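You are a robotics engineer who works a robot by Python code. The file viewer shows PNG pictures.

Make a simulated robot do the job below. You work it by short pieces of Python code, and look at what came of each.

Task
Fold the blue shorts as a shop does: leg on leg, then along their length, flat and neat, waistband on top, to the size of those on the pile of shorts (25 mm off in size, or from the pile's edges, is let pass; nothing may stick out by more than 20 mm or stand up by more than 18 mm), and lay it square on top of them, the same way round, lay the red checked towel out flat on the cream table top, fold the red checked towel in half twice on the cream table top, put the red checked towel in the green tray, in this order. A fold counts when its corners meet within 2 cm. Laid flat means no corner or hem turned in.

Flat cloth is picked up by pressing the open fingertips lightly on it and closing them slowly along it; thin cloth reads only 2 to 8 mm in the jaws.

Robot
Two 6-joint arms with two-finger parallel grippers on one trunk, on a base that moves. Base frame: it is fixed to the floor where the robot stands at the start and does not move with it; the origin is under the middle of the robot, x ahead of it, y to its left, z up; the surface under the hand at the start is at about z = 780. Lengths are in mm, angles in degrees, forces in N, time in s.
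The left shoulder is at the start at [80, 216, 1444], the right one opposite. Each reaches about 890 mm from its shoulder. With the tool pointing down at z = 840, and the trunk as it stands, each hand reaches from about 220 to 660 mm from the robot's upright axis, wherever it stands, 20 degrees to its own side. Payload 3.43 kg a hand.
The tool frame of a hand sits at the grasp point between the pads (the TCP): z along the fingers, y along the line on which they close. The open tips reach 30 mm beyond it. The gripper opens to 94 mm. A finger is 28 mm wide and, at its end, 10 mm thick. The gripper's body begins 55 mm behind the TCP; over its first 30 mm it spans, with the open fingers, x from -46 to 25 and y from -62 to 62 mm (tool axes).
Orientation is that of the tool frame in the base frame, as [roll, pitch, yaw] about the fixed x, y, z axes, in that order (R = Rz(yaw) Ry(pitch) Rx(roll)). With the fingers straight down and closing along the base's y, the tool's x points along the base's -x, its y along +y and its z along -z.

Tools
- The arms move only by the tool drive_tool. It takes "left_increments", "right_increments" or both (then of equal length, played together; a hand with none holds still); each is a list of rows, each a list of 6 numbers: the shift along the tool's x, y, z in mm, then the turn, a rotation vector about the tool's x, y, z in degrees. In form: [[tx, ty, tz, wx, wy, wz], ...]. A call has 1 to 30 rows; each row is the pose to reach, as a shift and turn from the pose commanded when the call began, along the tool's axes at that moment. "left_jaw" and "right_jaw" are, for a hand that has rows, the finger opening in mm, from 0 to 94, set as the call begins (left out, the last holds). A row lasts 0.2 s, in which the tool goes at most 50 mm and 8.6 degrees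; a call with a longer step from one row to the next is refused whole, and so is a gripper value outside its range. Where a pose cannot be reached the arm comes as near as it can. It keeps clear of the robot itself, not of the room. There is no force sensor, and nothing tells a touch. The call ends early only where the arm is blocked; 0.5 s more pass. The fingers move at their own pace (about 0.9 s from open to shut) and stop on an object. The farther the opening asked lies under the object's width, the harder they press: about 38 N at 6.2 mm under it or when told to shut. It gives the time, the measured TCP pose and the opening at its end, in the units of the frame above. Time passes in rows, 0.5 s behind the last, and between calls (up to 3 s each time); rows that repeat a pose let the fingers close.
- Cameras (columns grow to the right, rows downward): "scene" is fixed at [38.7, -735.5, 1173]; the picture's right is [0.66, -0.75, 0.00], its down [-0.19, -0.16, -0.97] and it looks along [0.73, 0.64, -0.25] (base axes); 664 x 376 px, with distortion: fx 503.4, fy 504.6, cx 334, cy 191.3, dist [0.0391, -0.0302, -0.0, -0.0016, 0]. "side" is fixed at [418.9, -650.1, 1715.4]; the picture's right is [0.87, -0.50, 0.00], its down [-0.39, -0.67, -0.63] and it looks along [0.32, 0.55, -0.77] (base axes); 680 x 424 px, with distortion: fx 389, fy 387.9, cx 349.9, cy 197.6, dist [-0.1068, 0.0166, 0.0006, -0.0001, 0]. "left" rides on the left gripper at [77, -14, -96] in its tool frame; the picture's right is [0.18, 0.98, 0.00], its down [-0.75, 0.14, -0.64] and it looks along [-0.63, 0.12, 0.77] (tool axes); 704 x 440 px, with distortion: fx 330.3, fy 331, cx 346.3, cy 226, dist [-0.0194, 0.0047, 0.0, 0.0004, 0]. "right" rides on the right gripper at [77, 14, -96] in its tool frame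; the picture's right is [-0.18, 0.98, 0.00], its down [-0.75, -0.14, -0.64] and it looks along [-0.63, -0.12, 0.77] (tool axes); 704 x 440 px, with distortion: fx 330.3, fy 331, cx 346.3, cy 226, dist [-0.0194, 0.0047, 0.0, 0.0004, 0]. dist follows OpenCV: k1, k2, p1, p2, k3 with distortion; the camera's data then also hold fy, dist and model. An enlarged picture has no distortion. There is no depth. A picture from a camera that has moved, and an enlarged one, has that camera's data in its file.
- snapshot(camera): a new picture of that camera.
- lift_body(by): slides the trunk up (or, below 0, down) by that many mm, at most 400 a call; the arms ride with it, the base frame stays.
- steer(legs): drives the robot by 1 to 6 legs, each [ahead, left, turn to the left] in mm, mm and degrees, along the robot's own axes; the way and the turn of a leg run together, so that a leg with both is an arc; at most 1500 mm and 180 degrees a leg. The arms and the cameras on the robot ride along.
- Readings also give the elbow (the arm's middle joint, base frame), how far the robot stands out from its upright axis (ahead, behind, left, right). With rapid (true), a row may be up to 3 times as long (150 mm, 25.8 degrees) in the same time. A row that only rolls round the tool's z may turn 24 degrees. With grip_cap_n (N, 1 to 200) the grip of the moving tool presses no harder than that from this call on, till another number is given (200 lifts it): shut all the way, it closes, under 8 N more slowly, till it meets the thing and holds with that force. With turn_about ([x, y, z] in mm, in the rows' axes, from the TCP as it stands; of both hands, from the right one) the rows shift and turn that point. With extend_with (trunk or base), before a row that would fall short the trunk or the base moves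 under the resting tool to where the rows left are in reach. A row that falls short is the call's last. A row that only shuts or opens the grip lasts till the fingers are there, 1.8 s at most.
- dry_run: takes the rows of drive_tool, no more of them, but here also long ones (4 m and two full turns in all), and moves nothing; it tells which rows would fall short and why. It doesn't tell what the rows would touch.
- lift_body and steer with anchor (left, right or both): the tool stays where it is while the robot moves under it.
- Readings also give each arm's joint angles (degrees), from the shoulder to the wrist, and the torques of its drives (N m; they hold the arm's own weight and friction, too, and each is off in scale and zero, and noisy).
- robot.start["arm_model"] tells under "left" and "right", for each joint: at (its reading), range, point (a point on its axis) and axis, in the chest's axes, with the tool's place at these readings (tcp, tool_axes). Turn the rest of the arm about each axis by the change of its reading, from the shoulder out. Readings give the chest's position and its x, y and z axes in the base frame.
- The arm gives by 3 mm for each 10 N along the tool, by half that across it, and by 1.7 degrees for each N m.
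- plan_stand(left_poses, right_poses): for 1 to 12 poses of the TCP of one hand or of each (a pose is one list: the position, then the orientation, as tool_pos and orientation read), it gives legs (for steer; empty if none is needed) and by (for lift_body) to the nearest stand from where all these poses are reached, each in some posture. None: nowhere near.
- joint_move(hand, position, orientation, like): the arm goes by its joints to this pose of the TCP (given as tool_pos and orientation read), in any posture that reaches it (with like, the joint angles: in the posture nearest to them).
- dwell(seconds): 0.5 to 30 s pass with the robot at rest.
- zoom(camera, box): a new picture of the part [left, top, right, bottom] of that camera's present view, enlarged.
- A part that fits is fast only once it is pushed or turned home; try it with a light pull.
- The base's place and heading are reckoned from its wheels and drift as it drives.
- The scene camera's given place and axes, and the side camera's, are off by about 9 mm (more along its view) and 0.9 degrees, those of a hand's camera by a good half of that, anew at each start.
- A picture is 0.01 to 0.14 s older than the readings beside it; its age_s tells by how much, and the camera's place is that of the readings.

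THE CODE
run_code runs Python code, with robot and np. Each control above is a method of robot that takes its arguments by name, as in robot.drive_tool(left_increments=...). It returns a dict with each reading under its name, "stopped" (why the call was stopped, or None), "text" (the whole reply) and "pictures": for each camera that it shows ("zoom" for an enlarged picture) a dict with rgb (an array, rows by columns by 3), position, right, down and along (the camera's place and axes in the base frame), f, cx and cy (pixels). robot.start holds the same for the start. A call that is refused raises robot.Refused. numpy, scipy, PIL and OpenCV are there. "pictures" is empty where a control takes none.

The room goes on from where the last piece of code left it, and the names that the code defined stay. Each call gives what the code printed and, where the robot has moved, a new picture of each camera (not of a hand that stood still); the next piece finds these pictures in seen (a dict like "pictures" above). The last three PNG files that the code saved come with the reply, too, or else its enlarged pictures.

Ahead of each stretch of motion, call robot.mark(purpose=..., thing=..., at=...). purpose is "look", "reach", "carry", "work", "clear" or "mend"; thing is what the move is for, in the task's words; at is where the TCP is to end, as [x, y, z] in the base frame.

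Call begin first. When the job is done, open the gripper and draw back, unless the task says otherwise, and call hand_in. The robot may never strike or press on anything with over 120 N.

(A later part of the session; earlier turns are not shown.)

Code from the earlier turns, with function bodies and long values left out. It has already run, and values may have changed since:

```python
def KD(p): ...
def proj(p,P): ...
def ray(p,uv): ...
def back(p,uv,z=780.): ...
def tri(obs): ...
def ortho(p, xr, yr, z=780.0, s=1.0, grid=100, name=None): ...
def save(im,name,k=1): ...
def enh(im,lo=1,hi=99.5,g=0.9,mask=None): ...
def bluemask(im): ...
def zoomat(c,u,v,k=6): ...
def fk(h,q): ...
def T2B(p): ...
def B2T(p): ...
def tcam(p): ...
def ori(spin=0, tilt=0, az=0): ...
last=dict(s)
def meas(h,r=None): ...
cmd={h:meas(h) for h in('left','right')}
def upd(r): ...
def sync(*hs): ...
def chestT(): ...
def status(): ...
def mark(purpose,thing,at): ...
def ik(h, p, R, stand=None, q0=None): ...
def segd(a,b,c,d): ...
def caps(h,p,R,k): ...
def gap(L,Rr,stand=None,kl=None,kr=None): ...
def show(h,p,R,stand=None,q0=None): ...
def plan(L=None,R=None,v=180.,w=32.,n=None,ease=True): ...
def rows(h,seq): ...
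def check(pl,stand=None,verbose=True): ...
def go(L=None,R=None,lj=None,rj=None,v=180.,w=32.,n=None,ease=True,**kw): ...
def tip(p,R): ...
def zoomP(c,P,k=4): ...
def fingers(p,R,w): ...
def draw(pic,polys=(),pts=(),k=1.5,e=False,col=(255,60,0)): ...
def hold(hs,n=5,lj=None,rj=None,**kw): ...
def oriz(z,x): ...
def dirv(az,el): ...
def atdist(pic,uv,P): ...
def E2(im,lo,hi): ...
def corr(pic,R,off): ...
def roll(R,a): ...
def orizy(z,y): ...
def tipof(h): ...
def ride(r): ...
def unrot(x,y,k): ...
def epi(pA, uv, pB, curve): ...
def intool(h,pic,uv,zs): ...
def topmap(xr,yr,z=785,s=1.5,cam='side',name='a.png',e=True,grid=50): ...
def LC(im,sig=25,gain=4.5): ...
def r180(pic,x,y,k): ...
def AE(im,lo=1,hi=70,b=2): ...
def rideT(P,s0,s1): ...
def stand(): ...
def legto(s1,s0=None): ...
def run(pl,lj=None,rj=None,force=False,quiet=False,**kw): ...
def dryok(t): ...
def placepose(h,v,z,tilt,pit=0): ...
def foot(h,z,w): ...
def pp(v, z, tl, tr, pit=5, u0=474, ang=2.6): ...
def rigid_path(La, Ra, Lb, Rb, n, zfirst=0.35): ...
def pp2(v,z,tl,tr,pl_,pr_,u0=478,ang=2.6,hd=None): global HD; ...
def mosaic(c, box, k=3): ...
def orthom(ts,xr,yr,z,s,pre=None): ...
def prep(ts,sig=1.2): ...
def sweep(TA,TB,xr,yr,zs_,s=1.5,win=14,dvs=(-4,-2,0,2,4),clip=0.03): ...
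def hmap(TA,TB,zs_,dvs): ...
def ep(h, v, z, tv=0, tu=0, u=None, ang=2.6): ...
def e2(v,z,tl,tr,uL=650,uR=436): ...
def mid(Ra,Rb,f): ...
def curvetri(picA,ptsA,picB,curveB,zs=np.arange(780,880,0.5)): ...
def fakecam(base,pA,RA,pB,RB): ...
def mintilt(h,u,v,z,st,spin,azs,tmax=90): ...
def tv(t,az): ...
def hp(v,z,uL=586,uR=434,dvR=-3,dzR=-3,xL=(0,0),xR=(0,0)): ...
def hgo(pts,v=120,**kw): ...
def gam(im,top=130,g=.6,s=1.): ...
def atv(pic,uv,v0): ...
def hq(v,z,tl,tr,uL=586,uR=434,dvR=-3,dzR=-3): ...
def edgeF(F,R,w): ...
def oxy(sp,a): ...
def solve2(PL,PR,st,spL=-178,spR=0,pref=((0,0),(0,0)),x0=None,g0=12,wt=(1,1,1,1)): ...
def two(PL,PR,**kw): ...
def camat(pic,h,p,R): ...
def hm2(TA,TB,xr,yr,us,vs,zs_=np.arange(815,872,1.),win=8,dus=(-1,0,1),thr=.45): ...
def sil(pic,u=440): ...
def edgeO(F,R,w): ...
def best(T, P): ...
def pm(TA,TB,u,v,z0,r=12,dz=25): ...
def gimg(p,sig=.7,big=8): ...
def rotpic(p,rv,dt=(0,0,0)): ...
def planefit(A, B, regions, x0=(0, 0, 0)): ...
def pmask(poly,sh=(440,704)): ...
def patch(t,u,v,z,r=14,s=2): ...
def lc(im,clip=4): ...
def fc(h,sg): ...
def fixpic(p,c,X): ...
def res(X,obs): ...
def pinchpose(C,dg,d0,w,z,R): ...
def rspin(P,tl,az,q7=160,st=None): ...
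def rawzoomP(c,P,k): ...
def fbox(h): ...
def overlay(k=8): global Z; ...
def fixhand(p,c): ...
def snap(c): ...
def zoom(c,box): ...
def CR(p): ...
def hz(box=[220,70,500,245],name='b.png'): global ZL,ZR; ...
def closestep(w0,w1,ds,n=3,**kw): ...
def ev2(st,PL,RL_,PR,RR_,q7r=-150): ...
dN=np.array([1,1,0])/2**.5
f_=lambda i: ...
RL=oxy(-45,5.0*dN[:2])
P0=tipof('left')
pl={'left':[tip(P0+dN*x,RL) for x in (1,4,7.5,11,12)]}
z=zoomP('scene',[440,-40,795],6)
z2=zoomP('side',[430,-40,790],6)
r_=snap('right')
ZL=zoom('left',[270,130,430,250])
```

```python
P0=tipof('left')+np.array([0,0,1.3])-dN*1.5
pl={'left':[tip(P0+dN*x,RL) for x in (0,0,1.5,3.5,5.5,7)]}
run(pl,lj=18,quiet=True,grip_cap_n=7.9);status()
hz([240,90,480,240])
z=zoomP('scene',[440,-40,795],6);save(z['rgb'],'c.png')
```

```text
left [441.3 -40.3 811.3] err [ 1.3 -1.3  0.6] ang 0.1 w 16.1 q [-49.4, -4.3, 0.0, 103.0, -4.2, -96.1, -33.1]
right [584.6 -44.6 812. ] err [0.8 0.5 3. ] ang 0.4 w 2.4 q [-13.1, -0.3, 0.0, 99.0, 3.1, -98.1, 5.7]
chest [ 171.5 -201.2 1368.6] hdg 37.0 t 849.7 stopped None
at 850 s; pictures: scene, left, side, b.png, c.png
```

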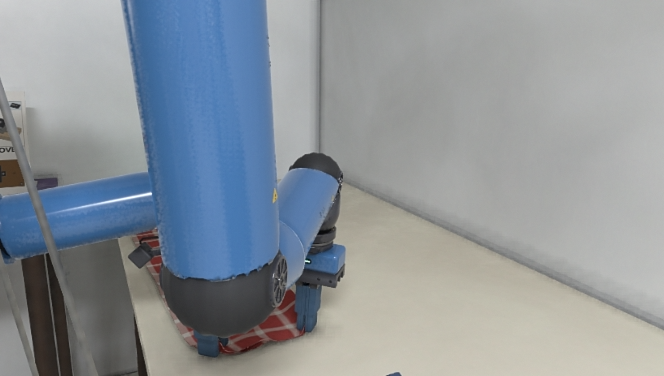

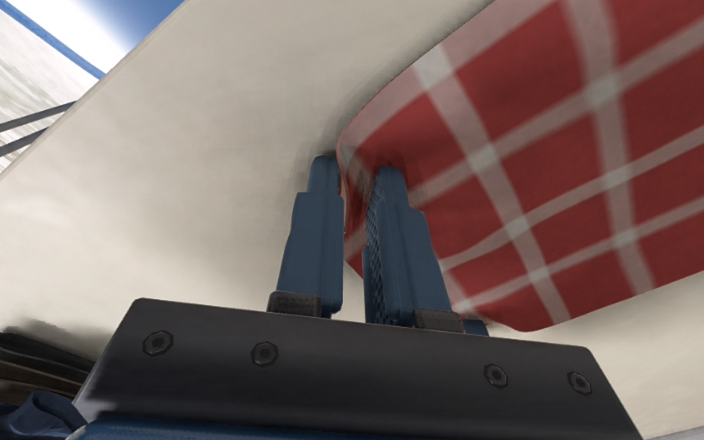

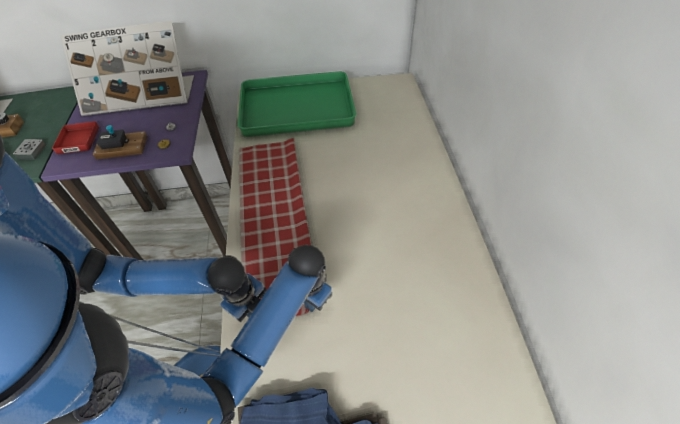

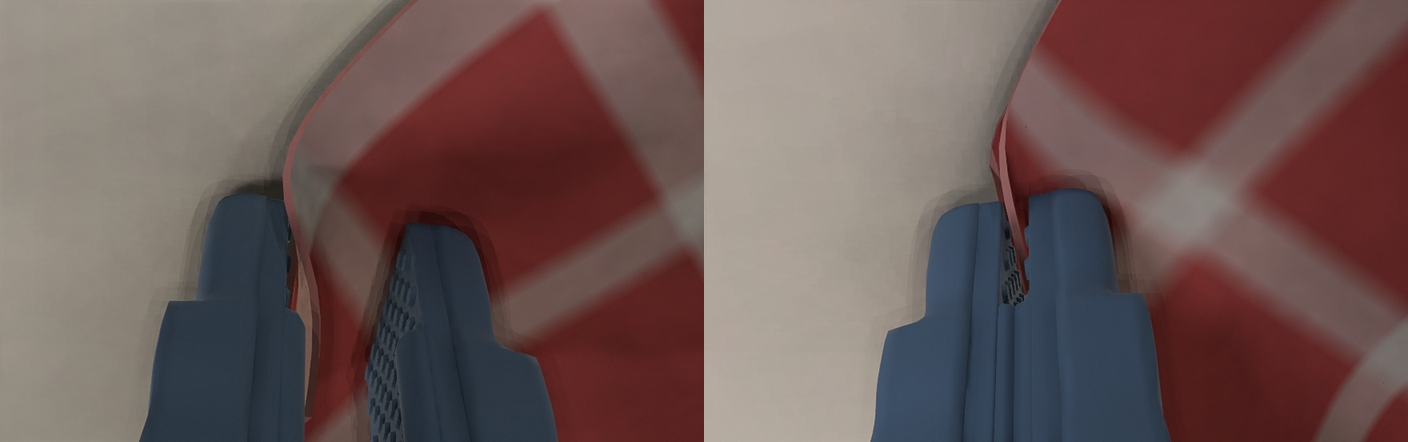

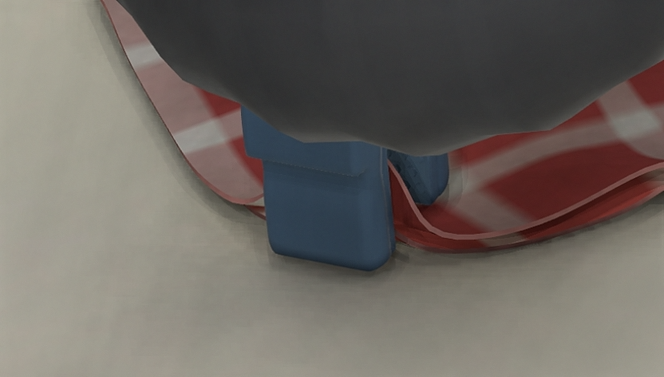

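```python
P0=tipof('left')+np.array([0,0,-0.5])
pl={'left':[tip(P0+dN*x,RL) for x in (0,0.5,1.5,2.5,3,3)]}
run(pl,lj=0,quiet=True,grip_cap_n=7.9);status()
hz([280,90,480,215])
z=zoomP('scene',[440,-40,795],6);save(z['rgb'],'c.png')
```

```text
left [441.1 -37.6 813.1] err [-1.  -0.7  2.9] ang 0.3 w 3.1 q [-49.2, -4.2, 0.0, 103.0, -4.4, -95.9, -33.2]
right [584.5 -44.6 812. ] err [0.8 0.4 3. ] ang 0.5 w 2.4 q [-13.1, -0.3, 0.0, 98.9, 3.1, -98.1, 5.7]
chest [ 171.2 -201.6 1368.6] hdg 37.0 t 852.8 stopped None
at 853 s; pictures: scene, left, side, b.png, c.png
```

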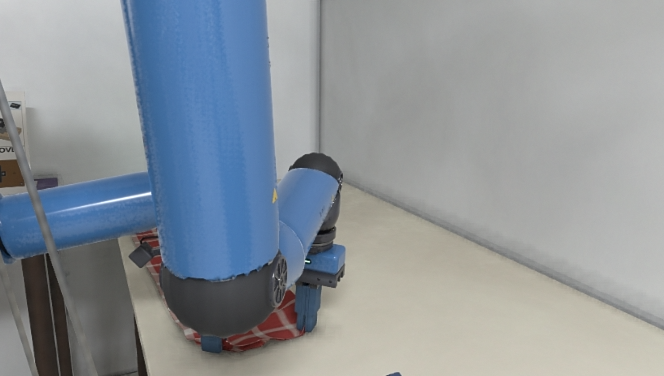

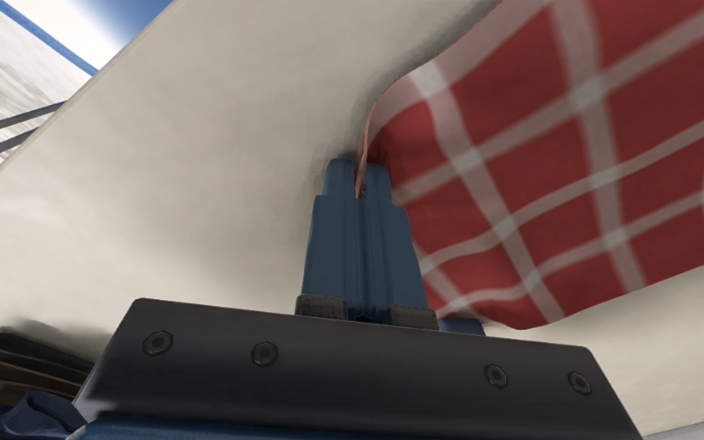

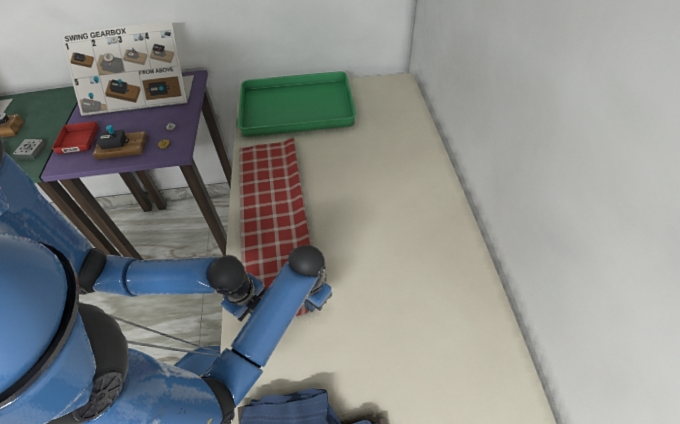

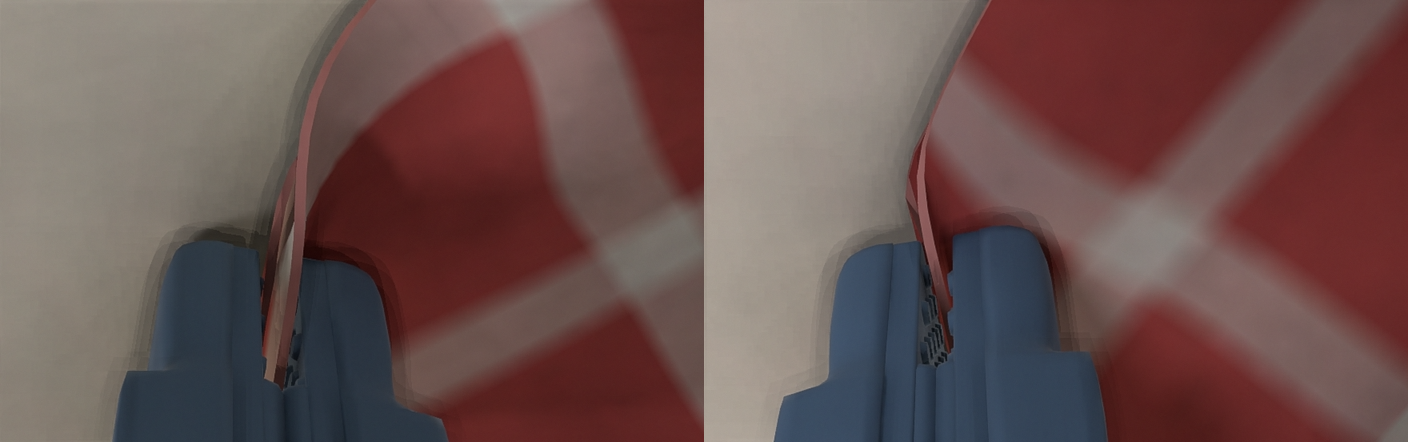

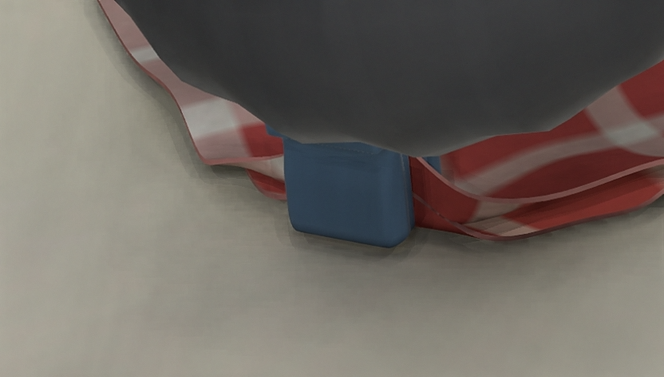

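```python
st0=stand();print(st0,tipof('left'),tipof('right'))
def ev3(st,PL,RL_,PR,RR_):
    L=tip(PL,RL_);R_=tip(PR,RR_);kl=ik('left',*L,st,[-30,10,0,90,0,-95,-30]);kr=ik('right',*R_,st,[0,0,0,90,0,-90,30])
    print('L',np.round(kl['q']),'m%.0f D%.0f'%(kl['margin'],kl['D']),'R',np.round(kr['q']),'m%.0f D%.0f'%(kr['margin'],kr['D']),'gap %.0f'%gap(L,R_,kl=kl,kr=kr))
for sp in (-45,-20,0,20,45):
  print('spin',sp)
  for aL,aR in (([20,0],[0,0]),([25,-5],[5,0]),([30,-10],[0,-5])):
    ev3(st0,[437,50,880],oxy(sp,aL),[586,50,880],oxy(-sp,aR))
```

```text
(np.float64(171.16795164735063), np.float64(-201.55587892405975), np.float64(1368.6), np.float64(36.97570775617407)) [444.  -35.  780.3] [582.5 -43.9 779. ]
spin -45
L [-30. -14.   0. 128.   2. -94. -52.] m19 D369 R [ -23.   15.    0.   98.    0. -112.   15.] m3 D505 gap 56
L [-25. -17.   0. 128.  10. -88. -56.] m19 D365 R [ -25.   13.    0.  100.   -5. -110.   15.] m5 D497 gap 58
L [-19. -20.   0. 128.  18. -82. -61.] m19 D367 R [ -24.   18.    0.   94.   -3. -115.   15.] m-0 D521 gap 75
spin -20
L [-30. -14.   0. 128.   2. -94. -27.] m19 D369 R [ -23.   15.    0.   98.    0. -112.   40.] m3 D505 gap 38
L [-25. -17.   0. 128.  10. -88. -31.] m19 D365 R [ -25.   13.    0.  100.   -5. -110.   40.] m5 D497 gap 38
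L [-19. -20.   0. 128.  18. -82. -36.] m19 D367 R [ -24.   18.    0.   94.   -3. -115.   40.] m-0 D521 gap 60
spin 0
L [-30. -14.   0. 128.   2. -94.  -7.] m19 D369 R [ -23.   15.    0.   98.    0. -112.   60.] m3 D505 gap 38
L [-25. -17.   0. 128.  10. -88. -11.] m19 D365 R [ -25.   13.    0.  100.   -5. -110.   60.] m5 D497 gap 35
L [-19. -20.   0. 128.  18. -82. -16.] m19 D367 R [ -24.   18.    0.   94.   -3. -115.   60.] m-0 D521 gap 58
spin 20
L [-30. -14.   0. 128.   2. -94.  13.] m19 D369 R [ -23.   15.    0.   98.    0. -112.   80.] m3 D505 gap 54
L [-25. -17.   0. 128.  10. -88.   9.] m19 D365 R [ -25.   13.    0.  100.   -5. -110.   80.] m5 D497 gap 49
L [-19. -20.   0. 128.  18. -82.   4.] m19 D367 R [ -24.   18.    0.   94.   -3. -115.   80.] m-0 D521 gap 71
spin 45
L [-30. -14.   0. 128.   2. -94.  38.] m19 D369 R [ -23.   15.    0.   98.    0. -112.  105.] m3 D505 gap 59
L [-25. -17.   0. 128.  10. -88.  34.] m19 D365 R [ -25.   13.    0.  100.   -5. -110.  105.] m5 D497 gap 62
L [-19. -20.   0. 128.  18. -82.  29.] m19 D367 R [ -24.   18.    0.   94.   -3. -115.  105.] m-0 D521 gap 79
at 853 s; pictures: none, as the robot has not moved
```

```python
L=[tip([443,-27,800],oxy(-42,[7,3])),tip([439,3,835],oxy(-22,[14,0])),tip([436,60,870],oxy(12,[20,-6]))]
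R=[tip([583,-35,799],oxy(42,[-2,2])),tip([584,-2,834],oxy(22,[-1,0])),tip([584,60,870],oxy(-12,[-1,-1]))]
mark('work','fold the red checked towel (second fold)',L[-1][0])
pl=plan(L,R,v=90,w=30)
pl={h:[cmd[h]]*1+pl[h] for h in pl}
run(pl,lj=0,rj=0,grip_cap_n=200)
z=zoomP('scene',[510,40,830],3);save(z['rgb'],'c.png')
```

```text
left rows 13 margin 19 (j6 row 1) Dmax 485 elbow zmin 1005 dq 4 q end [-22. -14.   0. 125.  11. -93.  -0.]
right rows 13 margin 4 (j6 row 12) Dmax 521 elbow zmin 1006 dq 7 q end [ -23.   16.    0.   93.    0. -111.   72.]
arm gap 22 row 0
left [426.3  64.1 897.6] err [ 0.6  1.  -0.4] ang 0.4 w 2.6 q [-22.5, -13.8, 0.0, 125.5, 10.6, -93.5, -0.4]
right [585.4  59.5 898.9] err [ 0.9 -1.  -1.1] ang 0.2 w 2.2 q [-23.1, 16.2, 0.0, 93.7, 0.4, -111.4, 72.1]
chest [ 171.2 -200.3 1367.6] hdg 37.0 t 856.4 stopped None
at 856 s; pictures: scene, right, left, side, c.png
```

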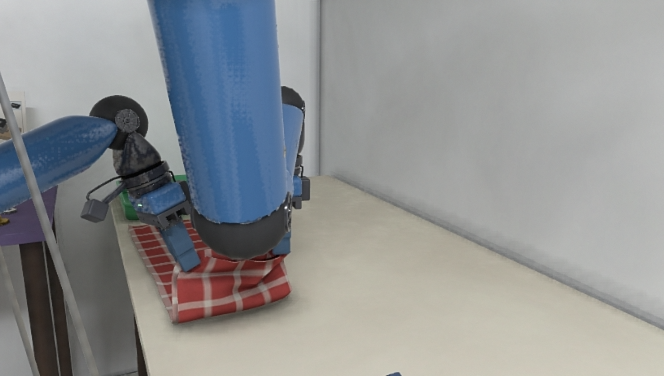

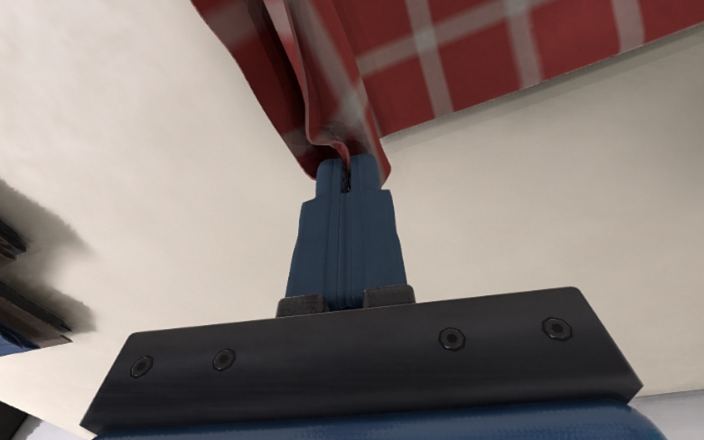

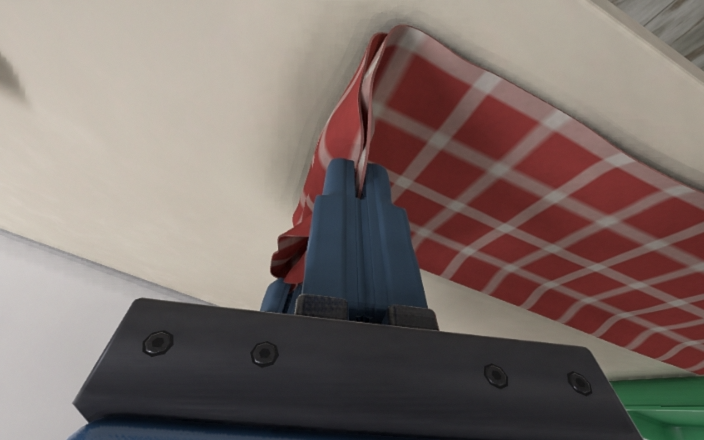

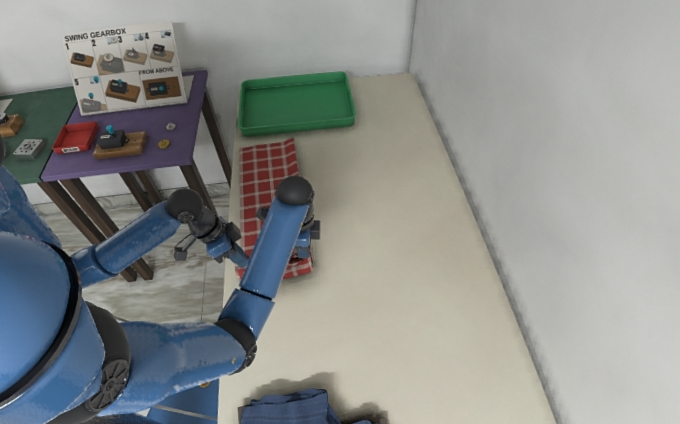

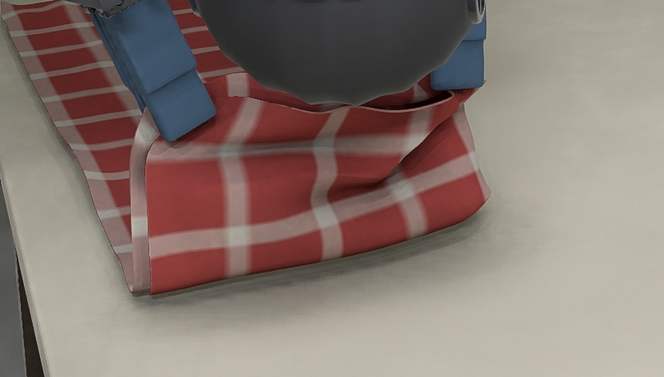

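```python
print(stand())
mark('work','fold the red checked towel (second fold)',cmd['left'][0]+np.array([0,420,0]))
r=robot.steer(legs=[legto((172,-20,1368,37))]);ride(r);print(r['stopped']);status()
z=zoomP('scene',[510,200,830],3);save(z['rgb'],'c.png')
topmap((350,700),(-100,650),785,1.2,name='a.png',e=False);
```

```text
(np.float64(171.18201566253495), np.float64(-200.25595500187168), np.float64(1367.6), np.float64(36.98124279192551))
None
left [428.  247.  897.5] err [ 1.5  1.4 -0.1] ang 0.2 w 2.6 q [-22.5, -13.8, 0.0, 125.5, 10.7, -93.5, -0.4]
right [586.  241.8 898.9] err [ 0.7 -1.1 -0.7] ang 0.1 w 2.2 q [-23.1, 16.2, 0.0, 93.7, 0.4, -111.4, 72.1]
chest [ 171.7  -16.6 1367.7] hdg 36.9 t 858.5 stopped None
at 859 s; pictures: scene, right, left, side, c.png, a.png
```

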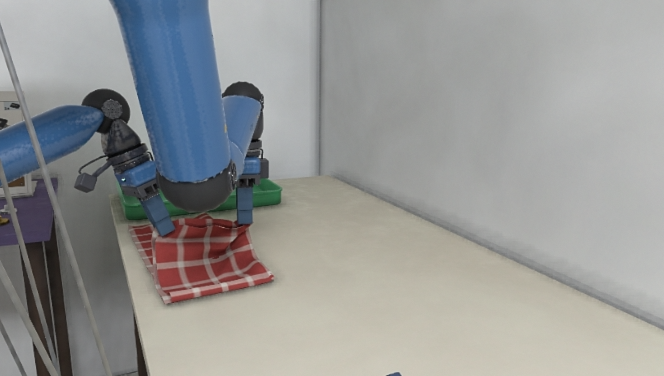

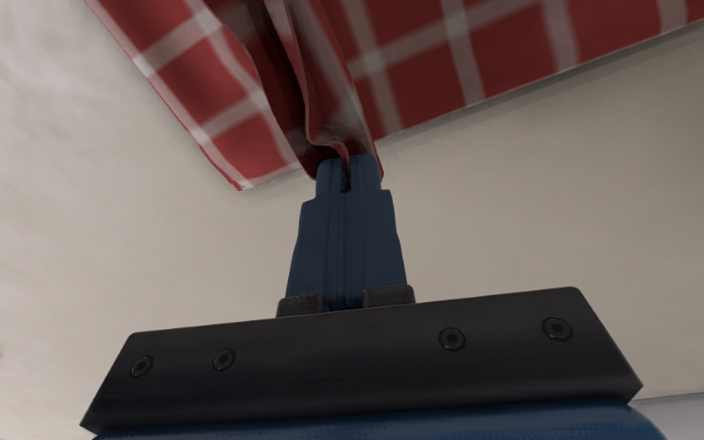

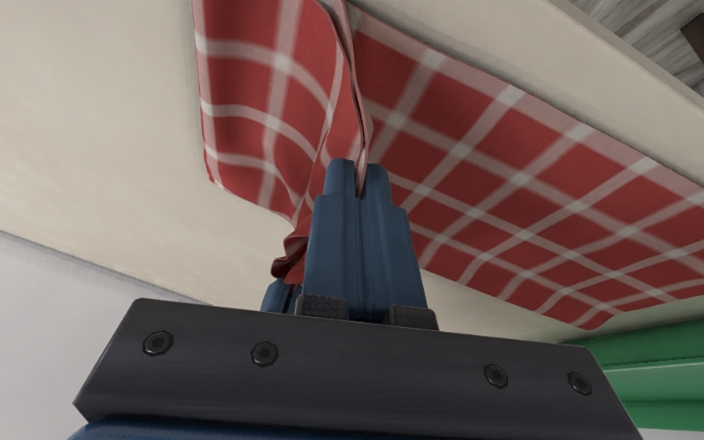

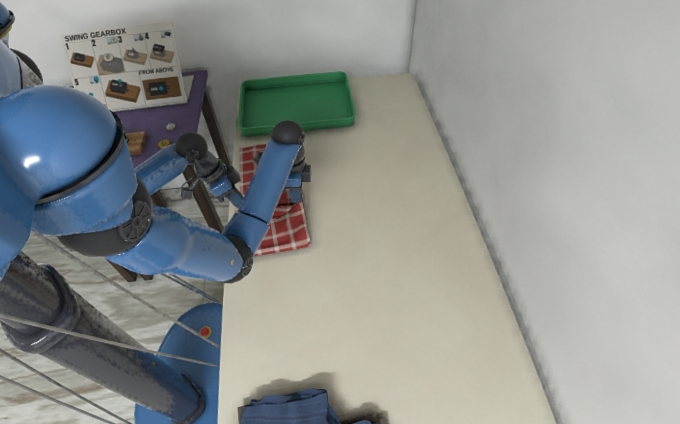

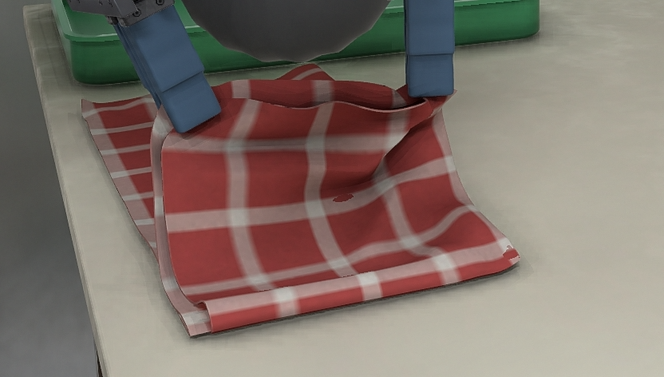

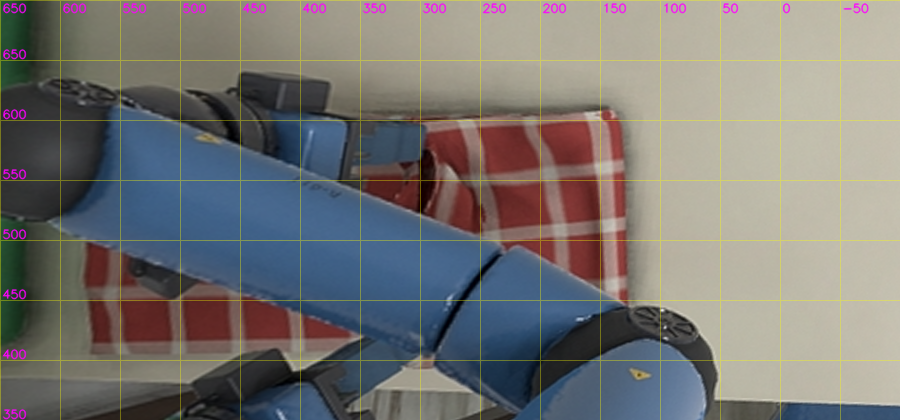

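```python
r=robot.steer(legs=[legto((173,218,1368,37))]);ride(r);print(r['stopped']);status()
z=zoomP('scene',[510,400,830],4);save(z['rgb'],'c.png')
topmap((350,700),(100,700),785,1.5,name='a.png',e=False);
```

```text
None
left [429.6 473.6 899.7] err [0.1 0.8 0.9] ang 0.3 w 2.6 q [-22.5, -13.8, 0.0, 125.4, 10.6, -93.5, -0.3]
right [588.4 469.6 900. ] err [ 0.1 -0.3 -0.7] ang 0.2 w 2.2 q [-23.1, 16.2, 0.0, 93.8, 0.5, -111.3, 72.1]
chest [ 174.4  208.8 1367.7] hdg 36.8 t 861.2 stopped None
at 862 s; pictures: scene, right, left, side, c.png, a.png
```

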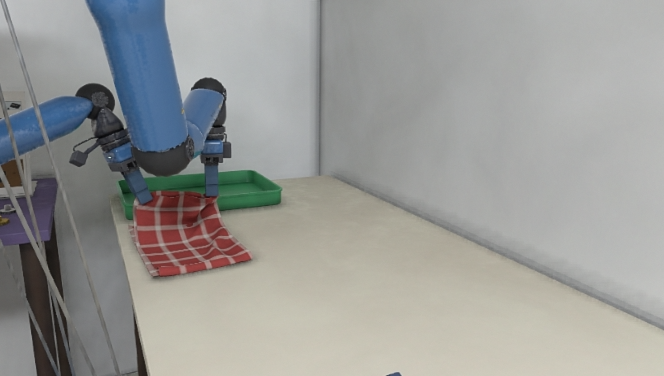

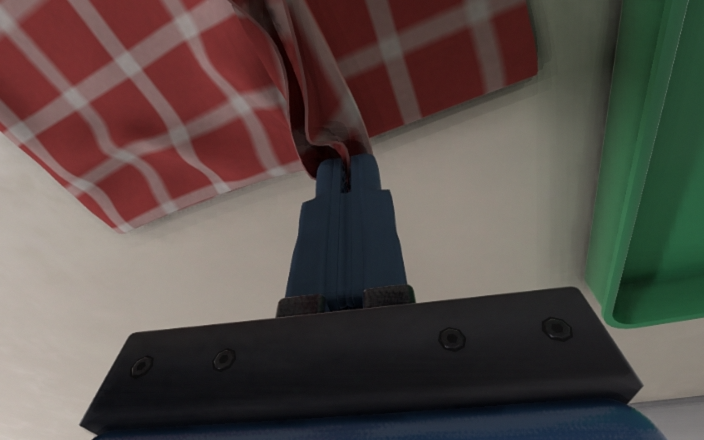

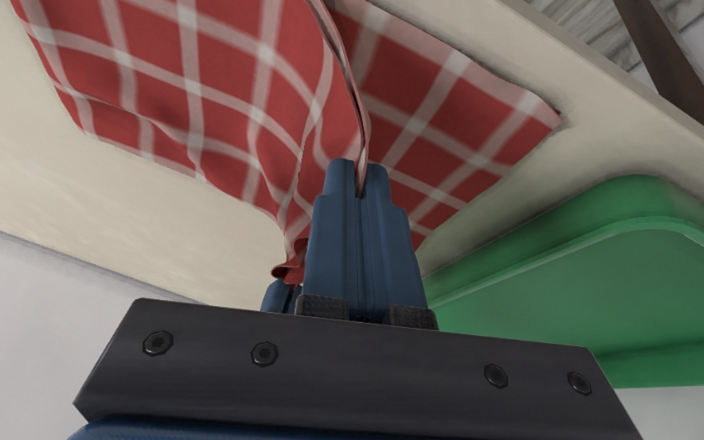

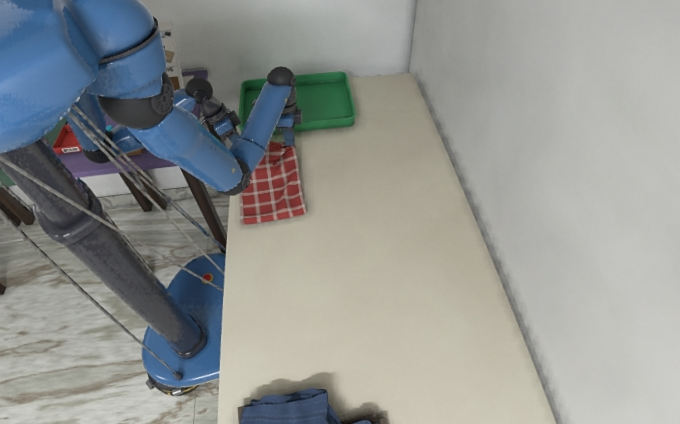

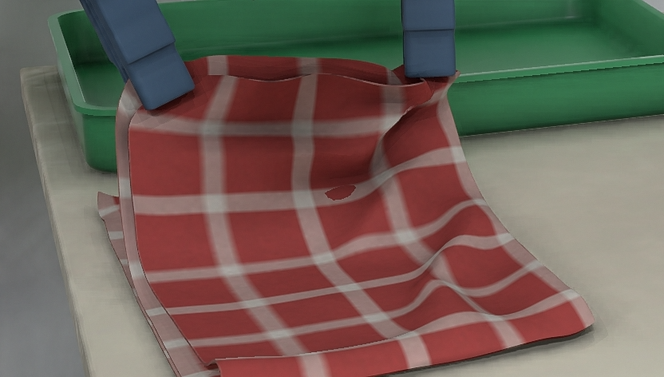

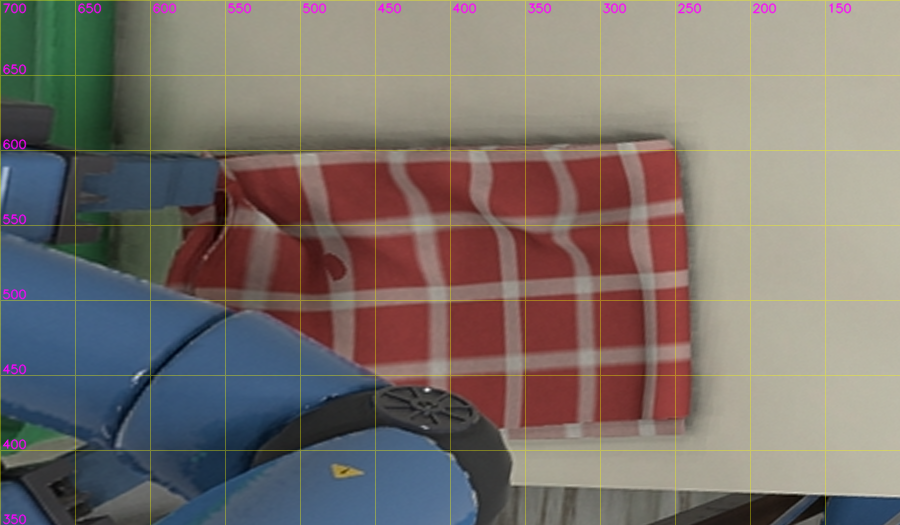

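```python
sync()
ZL=zoom('left',[440,40,640,165]);ZR=zoom('right',[420,0,620,125]);save(np.hstack([ZL['rgb'],ZR['rgb']]),'b.png')
a=snap('left');b=snap('right')
for zz_ in (783,790): print(np.round(back(a,(559,120),zz_)),np.round(back(b,(538,75),zz_)))
print([np.round(back(a,uv,783)) for uv in [(470,58),(400,20),(500,180),(425,240)]])
print([np.round(back(b,uv,785)) for uv in [(530,5),(460,103),(380,133),(220,193),(122,231)]])
print(tipof('left'),tipof('right'))
```

```text
[416. 576. 783.] [606. 586. 783.]
[413. 571. 790.] [603. 583. 790.]
[array([410., 509., 783.]), array([410., 467., 783.]), array([473., 583., 783.]), array([576., 584., 783.])]
[array([567., 583., 785.]), array([604., 539., 785.]), array([604., 487., 785.]), array([604., 357., 785.]), array([604., 254., 785.])]
[439.7 470.6 871.6] [587.9 469.3 870. ]
at 862 s; pictures: b.png
```

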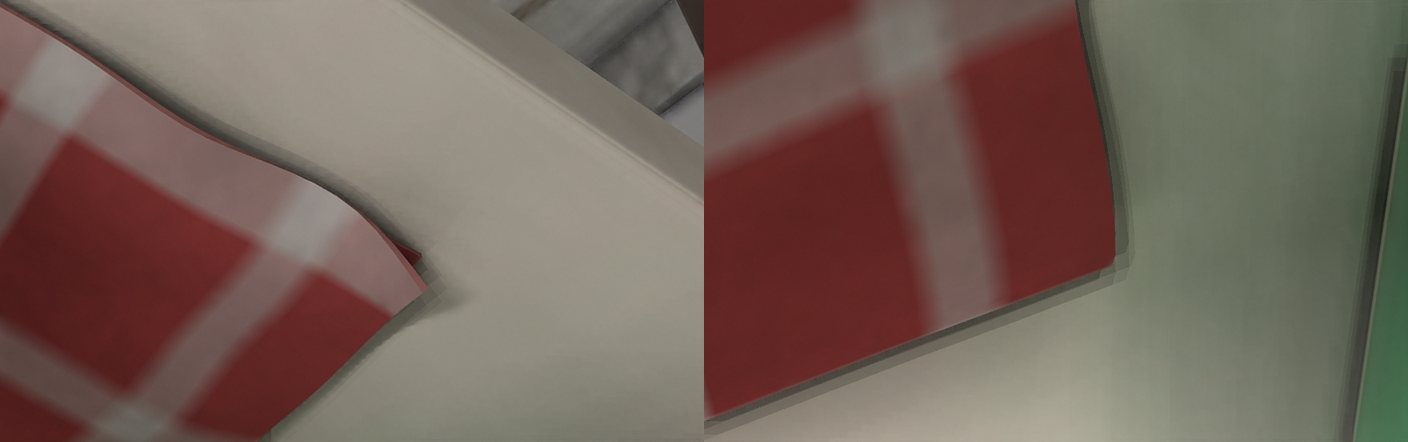

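```python
st0=stand()
for tl,tr in ((20,12),(25,18),(30,22),(35,25)):
  for azr in (-90,-115,-135):
    print(tl,tr,azr,end=' ');ev3(st0,[434,556,797],ori(45,tl,-45),[585,563,797],ori(-45,tr,azr))
```

```text
20 12 -90 L [ -2.  -5.   0. 104.  20. -95.  13.] m20 D478 R [-31.  41.   0.  40.  -5. -91. 113.] m24 D665 gap 50
20 12 -115 L [ -2.  -5.   0. 104.  20. -95.  13.] m20 D478 R [-29.  42.   0.  37.   0. -91. 111.] m24 D669 gap 59
20 12 -135 L [ -2.  -5.   0. 104.  20. -95.  13.] m20 D478 R [-27.  41.   0.  39.   4. -91. 109.] m24 D666 gap 66
25 18 -90 L [  1.  -5.   0. 103.  25. -94.  10.] m21 D482 R [-32.  49.   0.  23.  -7. -89. 115.] m21 D687 gap 56
25 18 -115 L [  1.  -5.   0. 103.  25. -94.  10.] m21 D482 R [-29.  49.   0.  23.   0. -90. 110.] m21 D692 gap 71
25 18 -135 L [  1.  -5.   0. 103.  25. -94.  10.] m21 D482 R [-26.  49.   0.  23.   6. -89. 107.] m21 D689 gap 81
30 22 -90 L [  4.  -6.   0. 102.  30. -93.   7.] m22 D488 R [-32.  49.   0.  23.  -8. -93. 115.] m21 D703 gap 63
30 22 -115 L [  4.  -6.   0. 102.  30. -93.   7.] m22 D488 R [-29.  49.   0.  23.   0. -95. 110.] m20 D708 gap 81
30 22 -135 L [  4.  -6.   0. 102.  30. -93.   7.] m22 D488 R [-26.  49.   0.  23.   7. -93. 107.] m21 D704 gap 93
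35 25 -90 L [  7.  -6.   0. 100.  35. -93.   3.] m22 D495 R [-33.  49.   0.  23.  -9. -96. 115.] m19 D714 gap 70
35 25 -115 L [  7.  -6.   0. 100.  35. -93.   3.] m22 D495 R [-29.  49.   0.  23.   0. -98. 110.] m17 D721 gap 90
35 25 -135 L [  7.  -6.   0. 100.  35. -93.   3.] m22 D495 R [-26.  49.   0.  23.   7. -96. 107.] m19 D716 gap 104
at 862 s; pictures: none, as the robot has not moved
```

```python
RL=ori(45,28,-45);RR=ori(-45,13,-115)
L=[tip([438,505,853],oxy(24,[20,-11])),tip([435,537,824],oxy(37,[20,-16])),tip([433,554,802],RL)]
R=[tip([587,507,852],oxy(-24,[-1,-4])),tip([586,542,823],oxy(-37,[-3,-8])),tip([586,561,802],RR)]
mark('work','fold the red checked towel (second fold)',L[-1][0])
go(L,R,v=70,w=25)
hz([220,40,560,252])
z=zoomP('scene',[510,500,800],5);save(z['rgb'],'c.png')
```

```text
left rows 10 margin 21 (j6 row 4) Dmax 480 elbow zmin 1004 dq 4 q end [  2.  -6.   0. 104.  28. -94.   9.]
right rows 10 margin 4 (j6 row 0) Dmax 668 elbow zmin 1033 dq 9 q end [-28.  42.   0.  37.  -0. -92. 110.]
arm gap 46 row 0
left [424.5 566.2 825.8] err [ 1.4  2.3 -2.7] ang 0.6 w 2.6 q [2.7, -6.1, 0.0, 103.2, 28.5, -93.7, 8.1]
right [589.  568.6 828.6] err [ 0.1  1.5 -2.6] ang 0.5 w 2.3 q [-28.5, 42.6, 0.0, 36.3, 0.3, -92.3, 110.4]
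chest [ 175.6  212.4 1368. ] hdg 36.9 t 863.9 stopped None
at 864 s; pictures: scene, right, left, side, b.png, c.png
```

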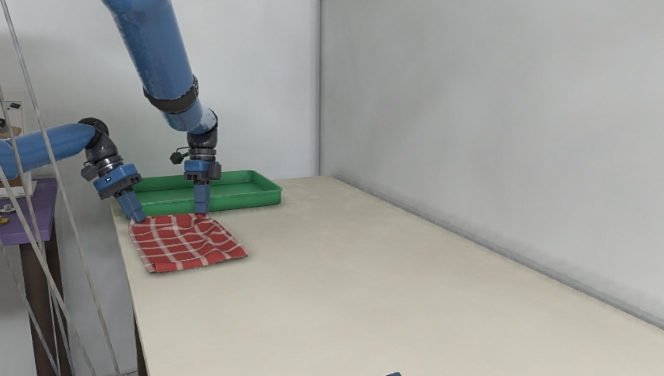

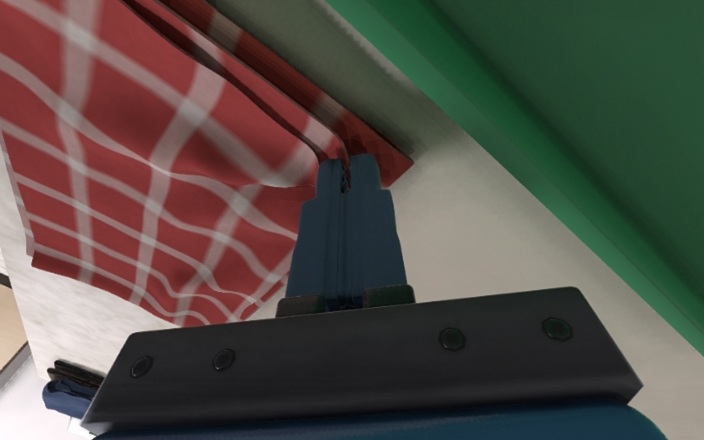

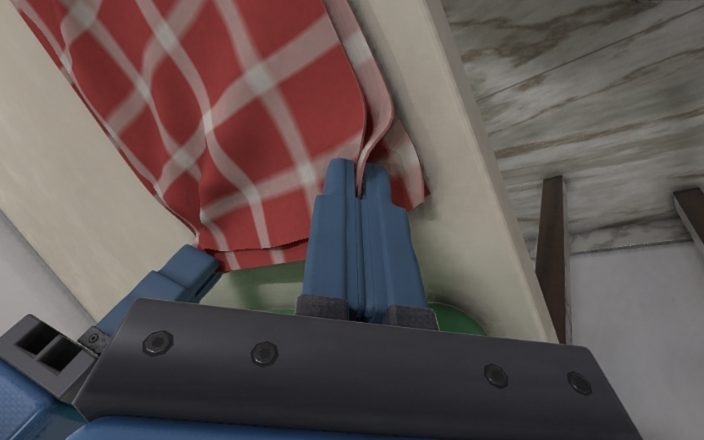

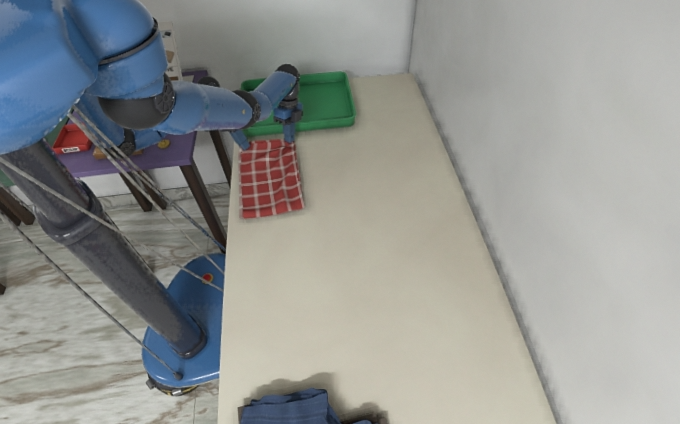

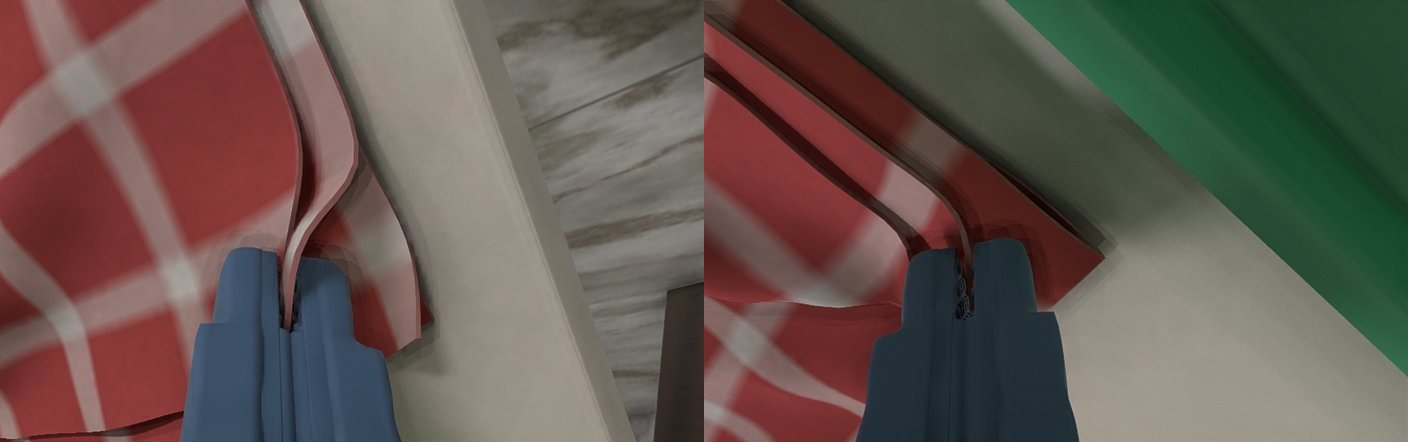

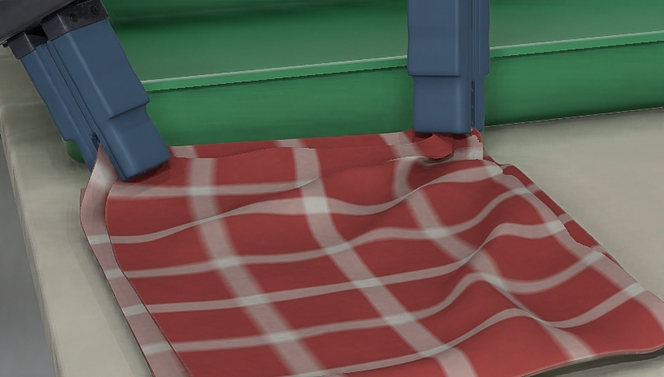

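```python
S=topmap((370,650),(230,650),790,2.2,name='a.png',e=False)
save(S['rgb'],'c.png')
print('L lower tips',np.round(back(ZL,(420,338),789)),np.round(back(ZL,(432,321),785)))
print('R lower',np.round(back(ZR,(1104-704,257),785)))
for zz_ in (790,797,804):
  print(zz_,'L hemA',[np.round(back(ZL,uv,zz_))[:2] for uv in [(305,5),(357,150)]],'hemB',[np.round(back(ZL,uv,zz_))[:2] for uv in [(247,5),(299,150)]])
  print(zz_,'R hemA',[np.round(back(ZR,uv,zz_))[:2] for uv in [(5,28),(240,190)]],'hemB',[np.round(back(ZR,uv,zz_))[:2] for uv in [(5,75),(190,225)]])
```

```text
L lower tips [412. 577. 789.] [410. 576. 785.]
R lower [604. 583. 785.]
790 L hemA [array([403., 510.]), array([406., 536.])] hemB [array([413., 504.]), array([417., 531.])]
790 R hemA [array([514., 575.]), array([567., 576.])] hemB [array([517., 567.]), array([563., 561.])]
797 L hemA [array([400., 511.]), array([403., 536.])] hemB [array([410., 505.]), array([413., 531.])]
797 R hemA [array([517., 580.]), array([566., 581.])] hemB [array([519., 572.]), array([562., 567.])]
804 L hemA [array([397., 512.]), array([399., 536.])] hemB [array([406., 507.]), array([409., 531.])]
804 R hemA [array([519., 584.]), array([565., 585.])] hemB [array([521., 577.]), array([561., 572.])]
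at 864 s; pictures: a.png, c.png
```

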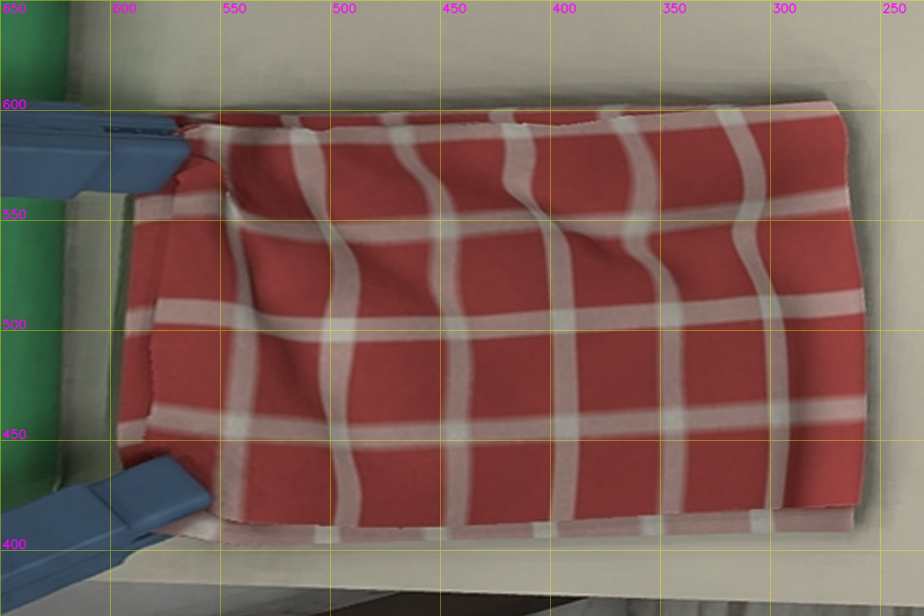

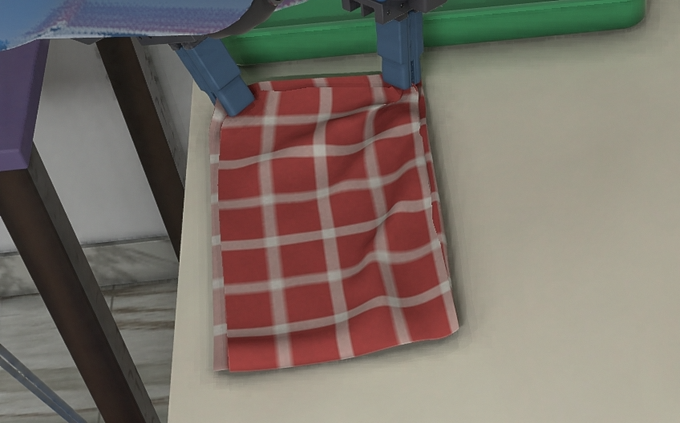

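```python
PL=np.array([435.5,556,798.]);PR=np.array([592,563,796.])
go([tip(PL,RL)],[tip(PR,RR)],v=25,n=3,quiet=True)
oL=np.array([-1,1,0])/2**.5;oR=np.array([1,1,0])/2**.5
mark('clear','red checked towel',tip(PL+oL*32+[0,0,40],RL)[0])
RR2=ori(-45,6,-115)
pl=plan([tip(PL+oL*12+[0,0,12],RL),tip(PL+oL*28+[0,0,24],RL),tip(PL+oL*34+[0,0,45],RL)],[tip(PR+oR*10+[0,0,10],ori(-45,11,-115)),tip(PR+oR*24+[0,0,22],ori(-45,8,-115)),tip(PR+oR*28+[0,0,48],RR2)],v=45)
pl={h:[cmd[h]]*2+pl[h] for h in pl}
run(pl,lj=15,rj=15)
hz([220,40,560,252])
z=zoomP('scene',[510,500,800],5);save(z['rgb'],'c.png')
S=topmap((370,650),(230,650),790,2.2,name='a.png',e=False)
```

```text
left rows 11 margin 12 (j6 row 10) Dmax 483 elbow zmin 1004 dq 1 q end [   8.   -6.    0.  111.   29. -103.    7.]
right rows 11 margin 18 (j6 row 10) Dmax 672 elbow zmin 1111 dq 3 q end [-27.  39.   0.  51.  -0. -97. 109.]
arm gap 78 row 0
left [402.3 592.  866.5] err [ 0.8  2.  -3. ] ang 0.1 w 14.4 q [8.5, -5.4, 0.0, 110.1, 29.0, -103.1, 6.6]
right [613.6 587.8 872.1] err [ 0.5  2.1 -1.7] ang 0.5 w 15.4 q [-27.2, 40.2, 0.0, 49.5, -0.3, -96.1, 109.0]
chest [ 175.8  212.5 1368. ] hdg 36.9 t 873.1 stopped None
at 873 s; pictures: scene, right, left, side, b.png, c.png, a.png
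```

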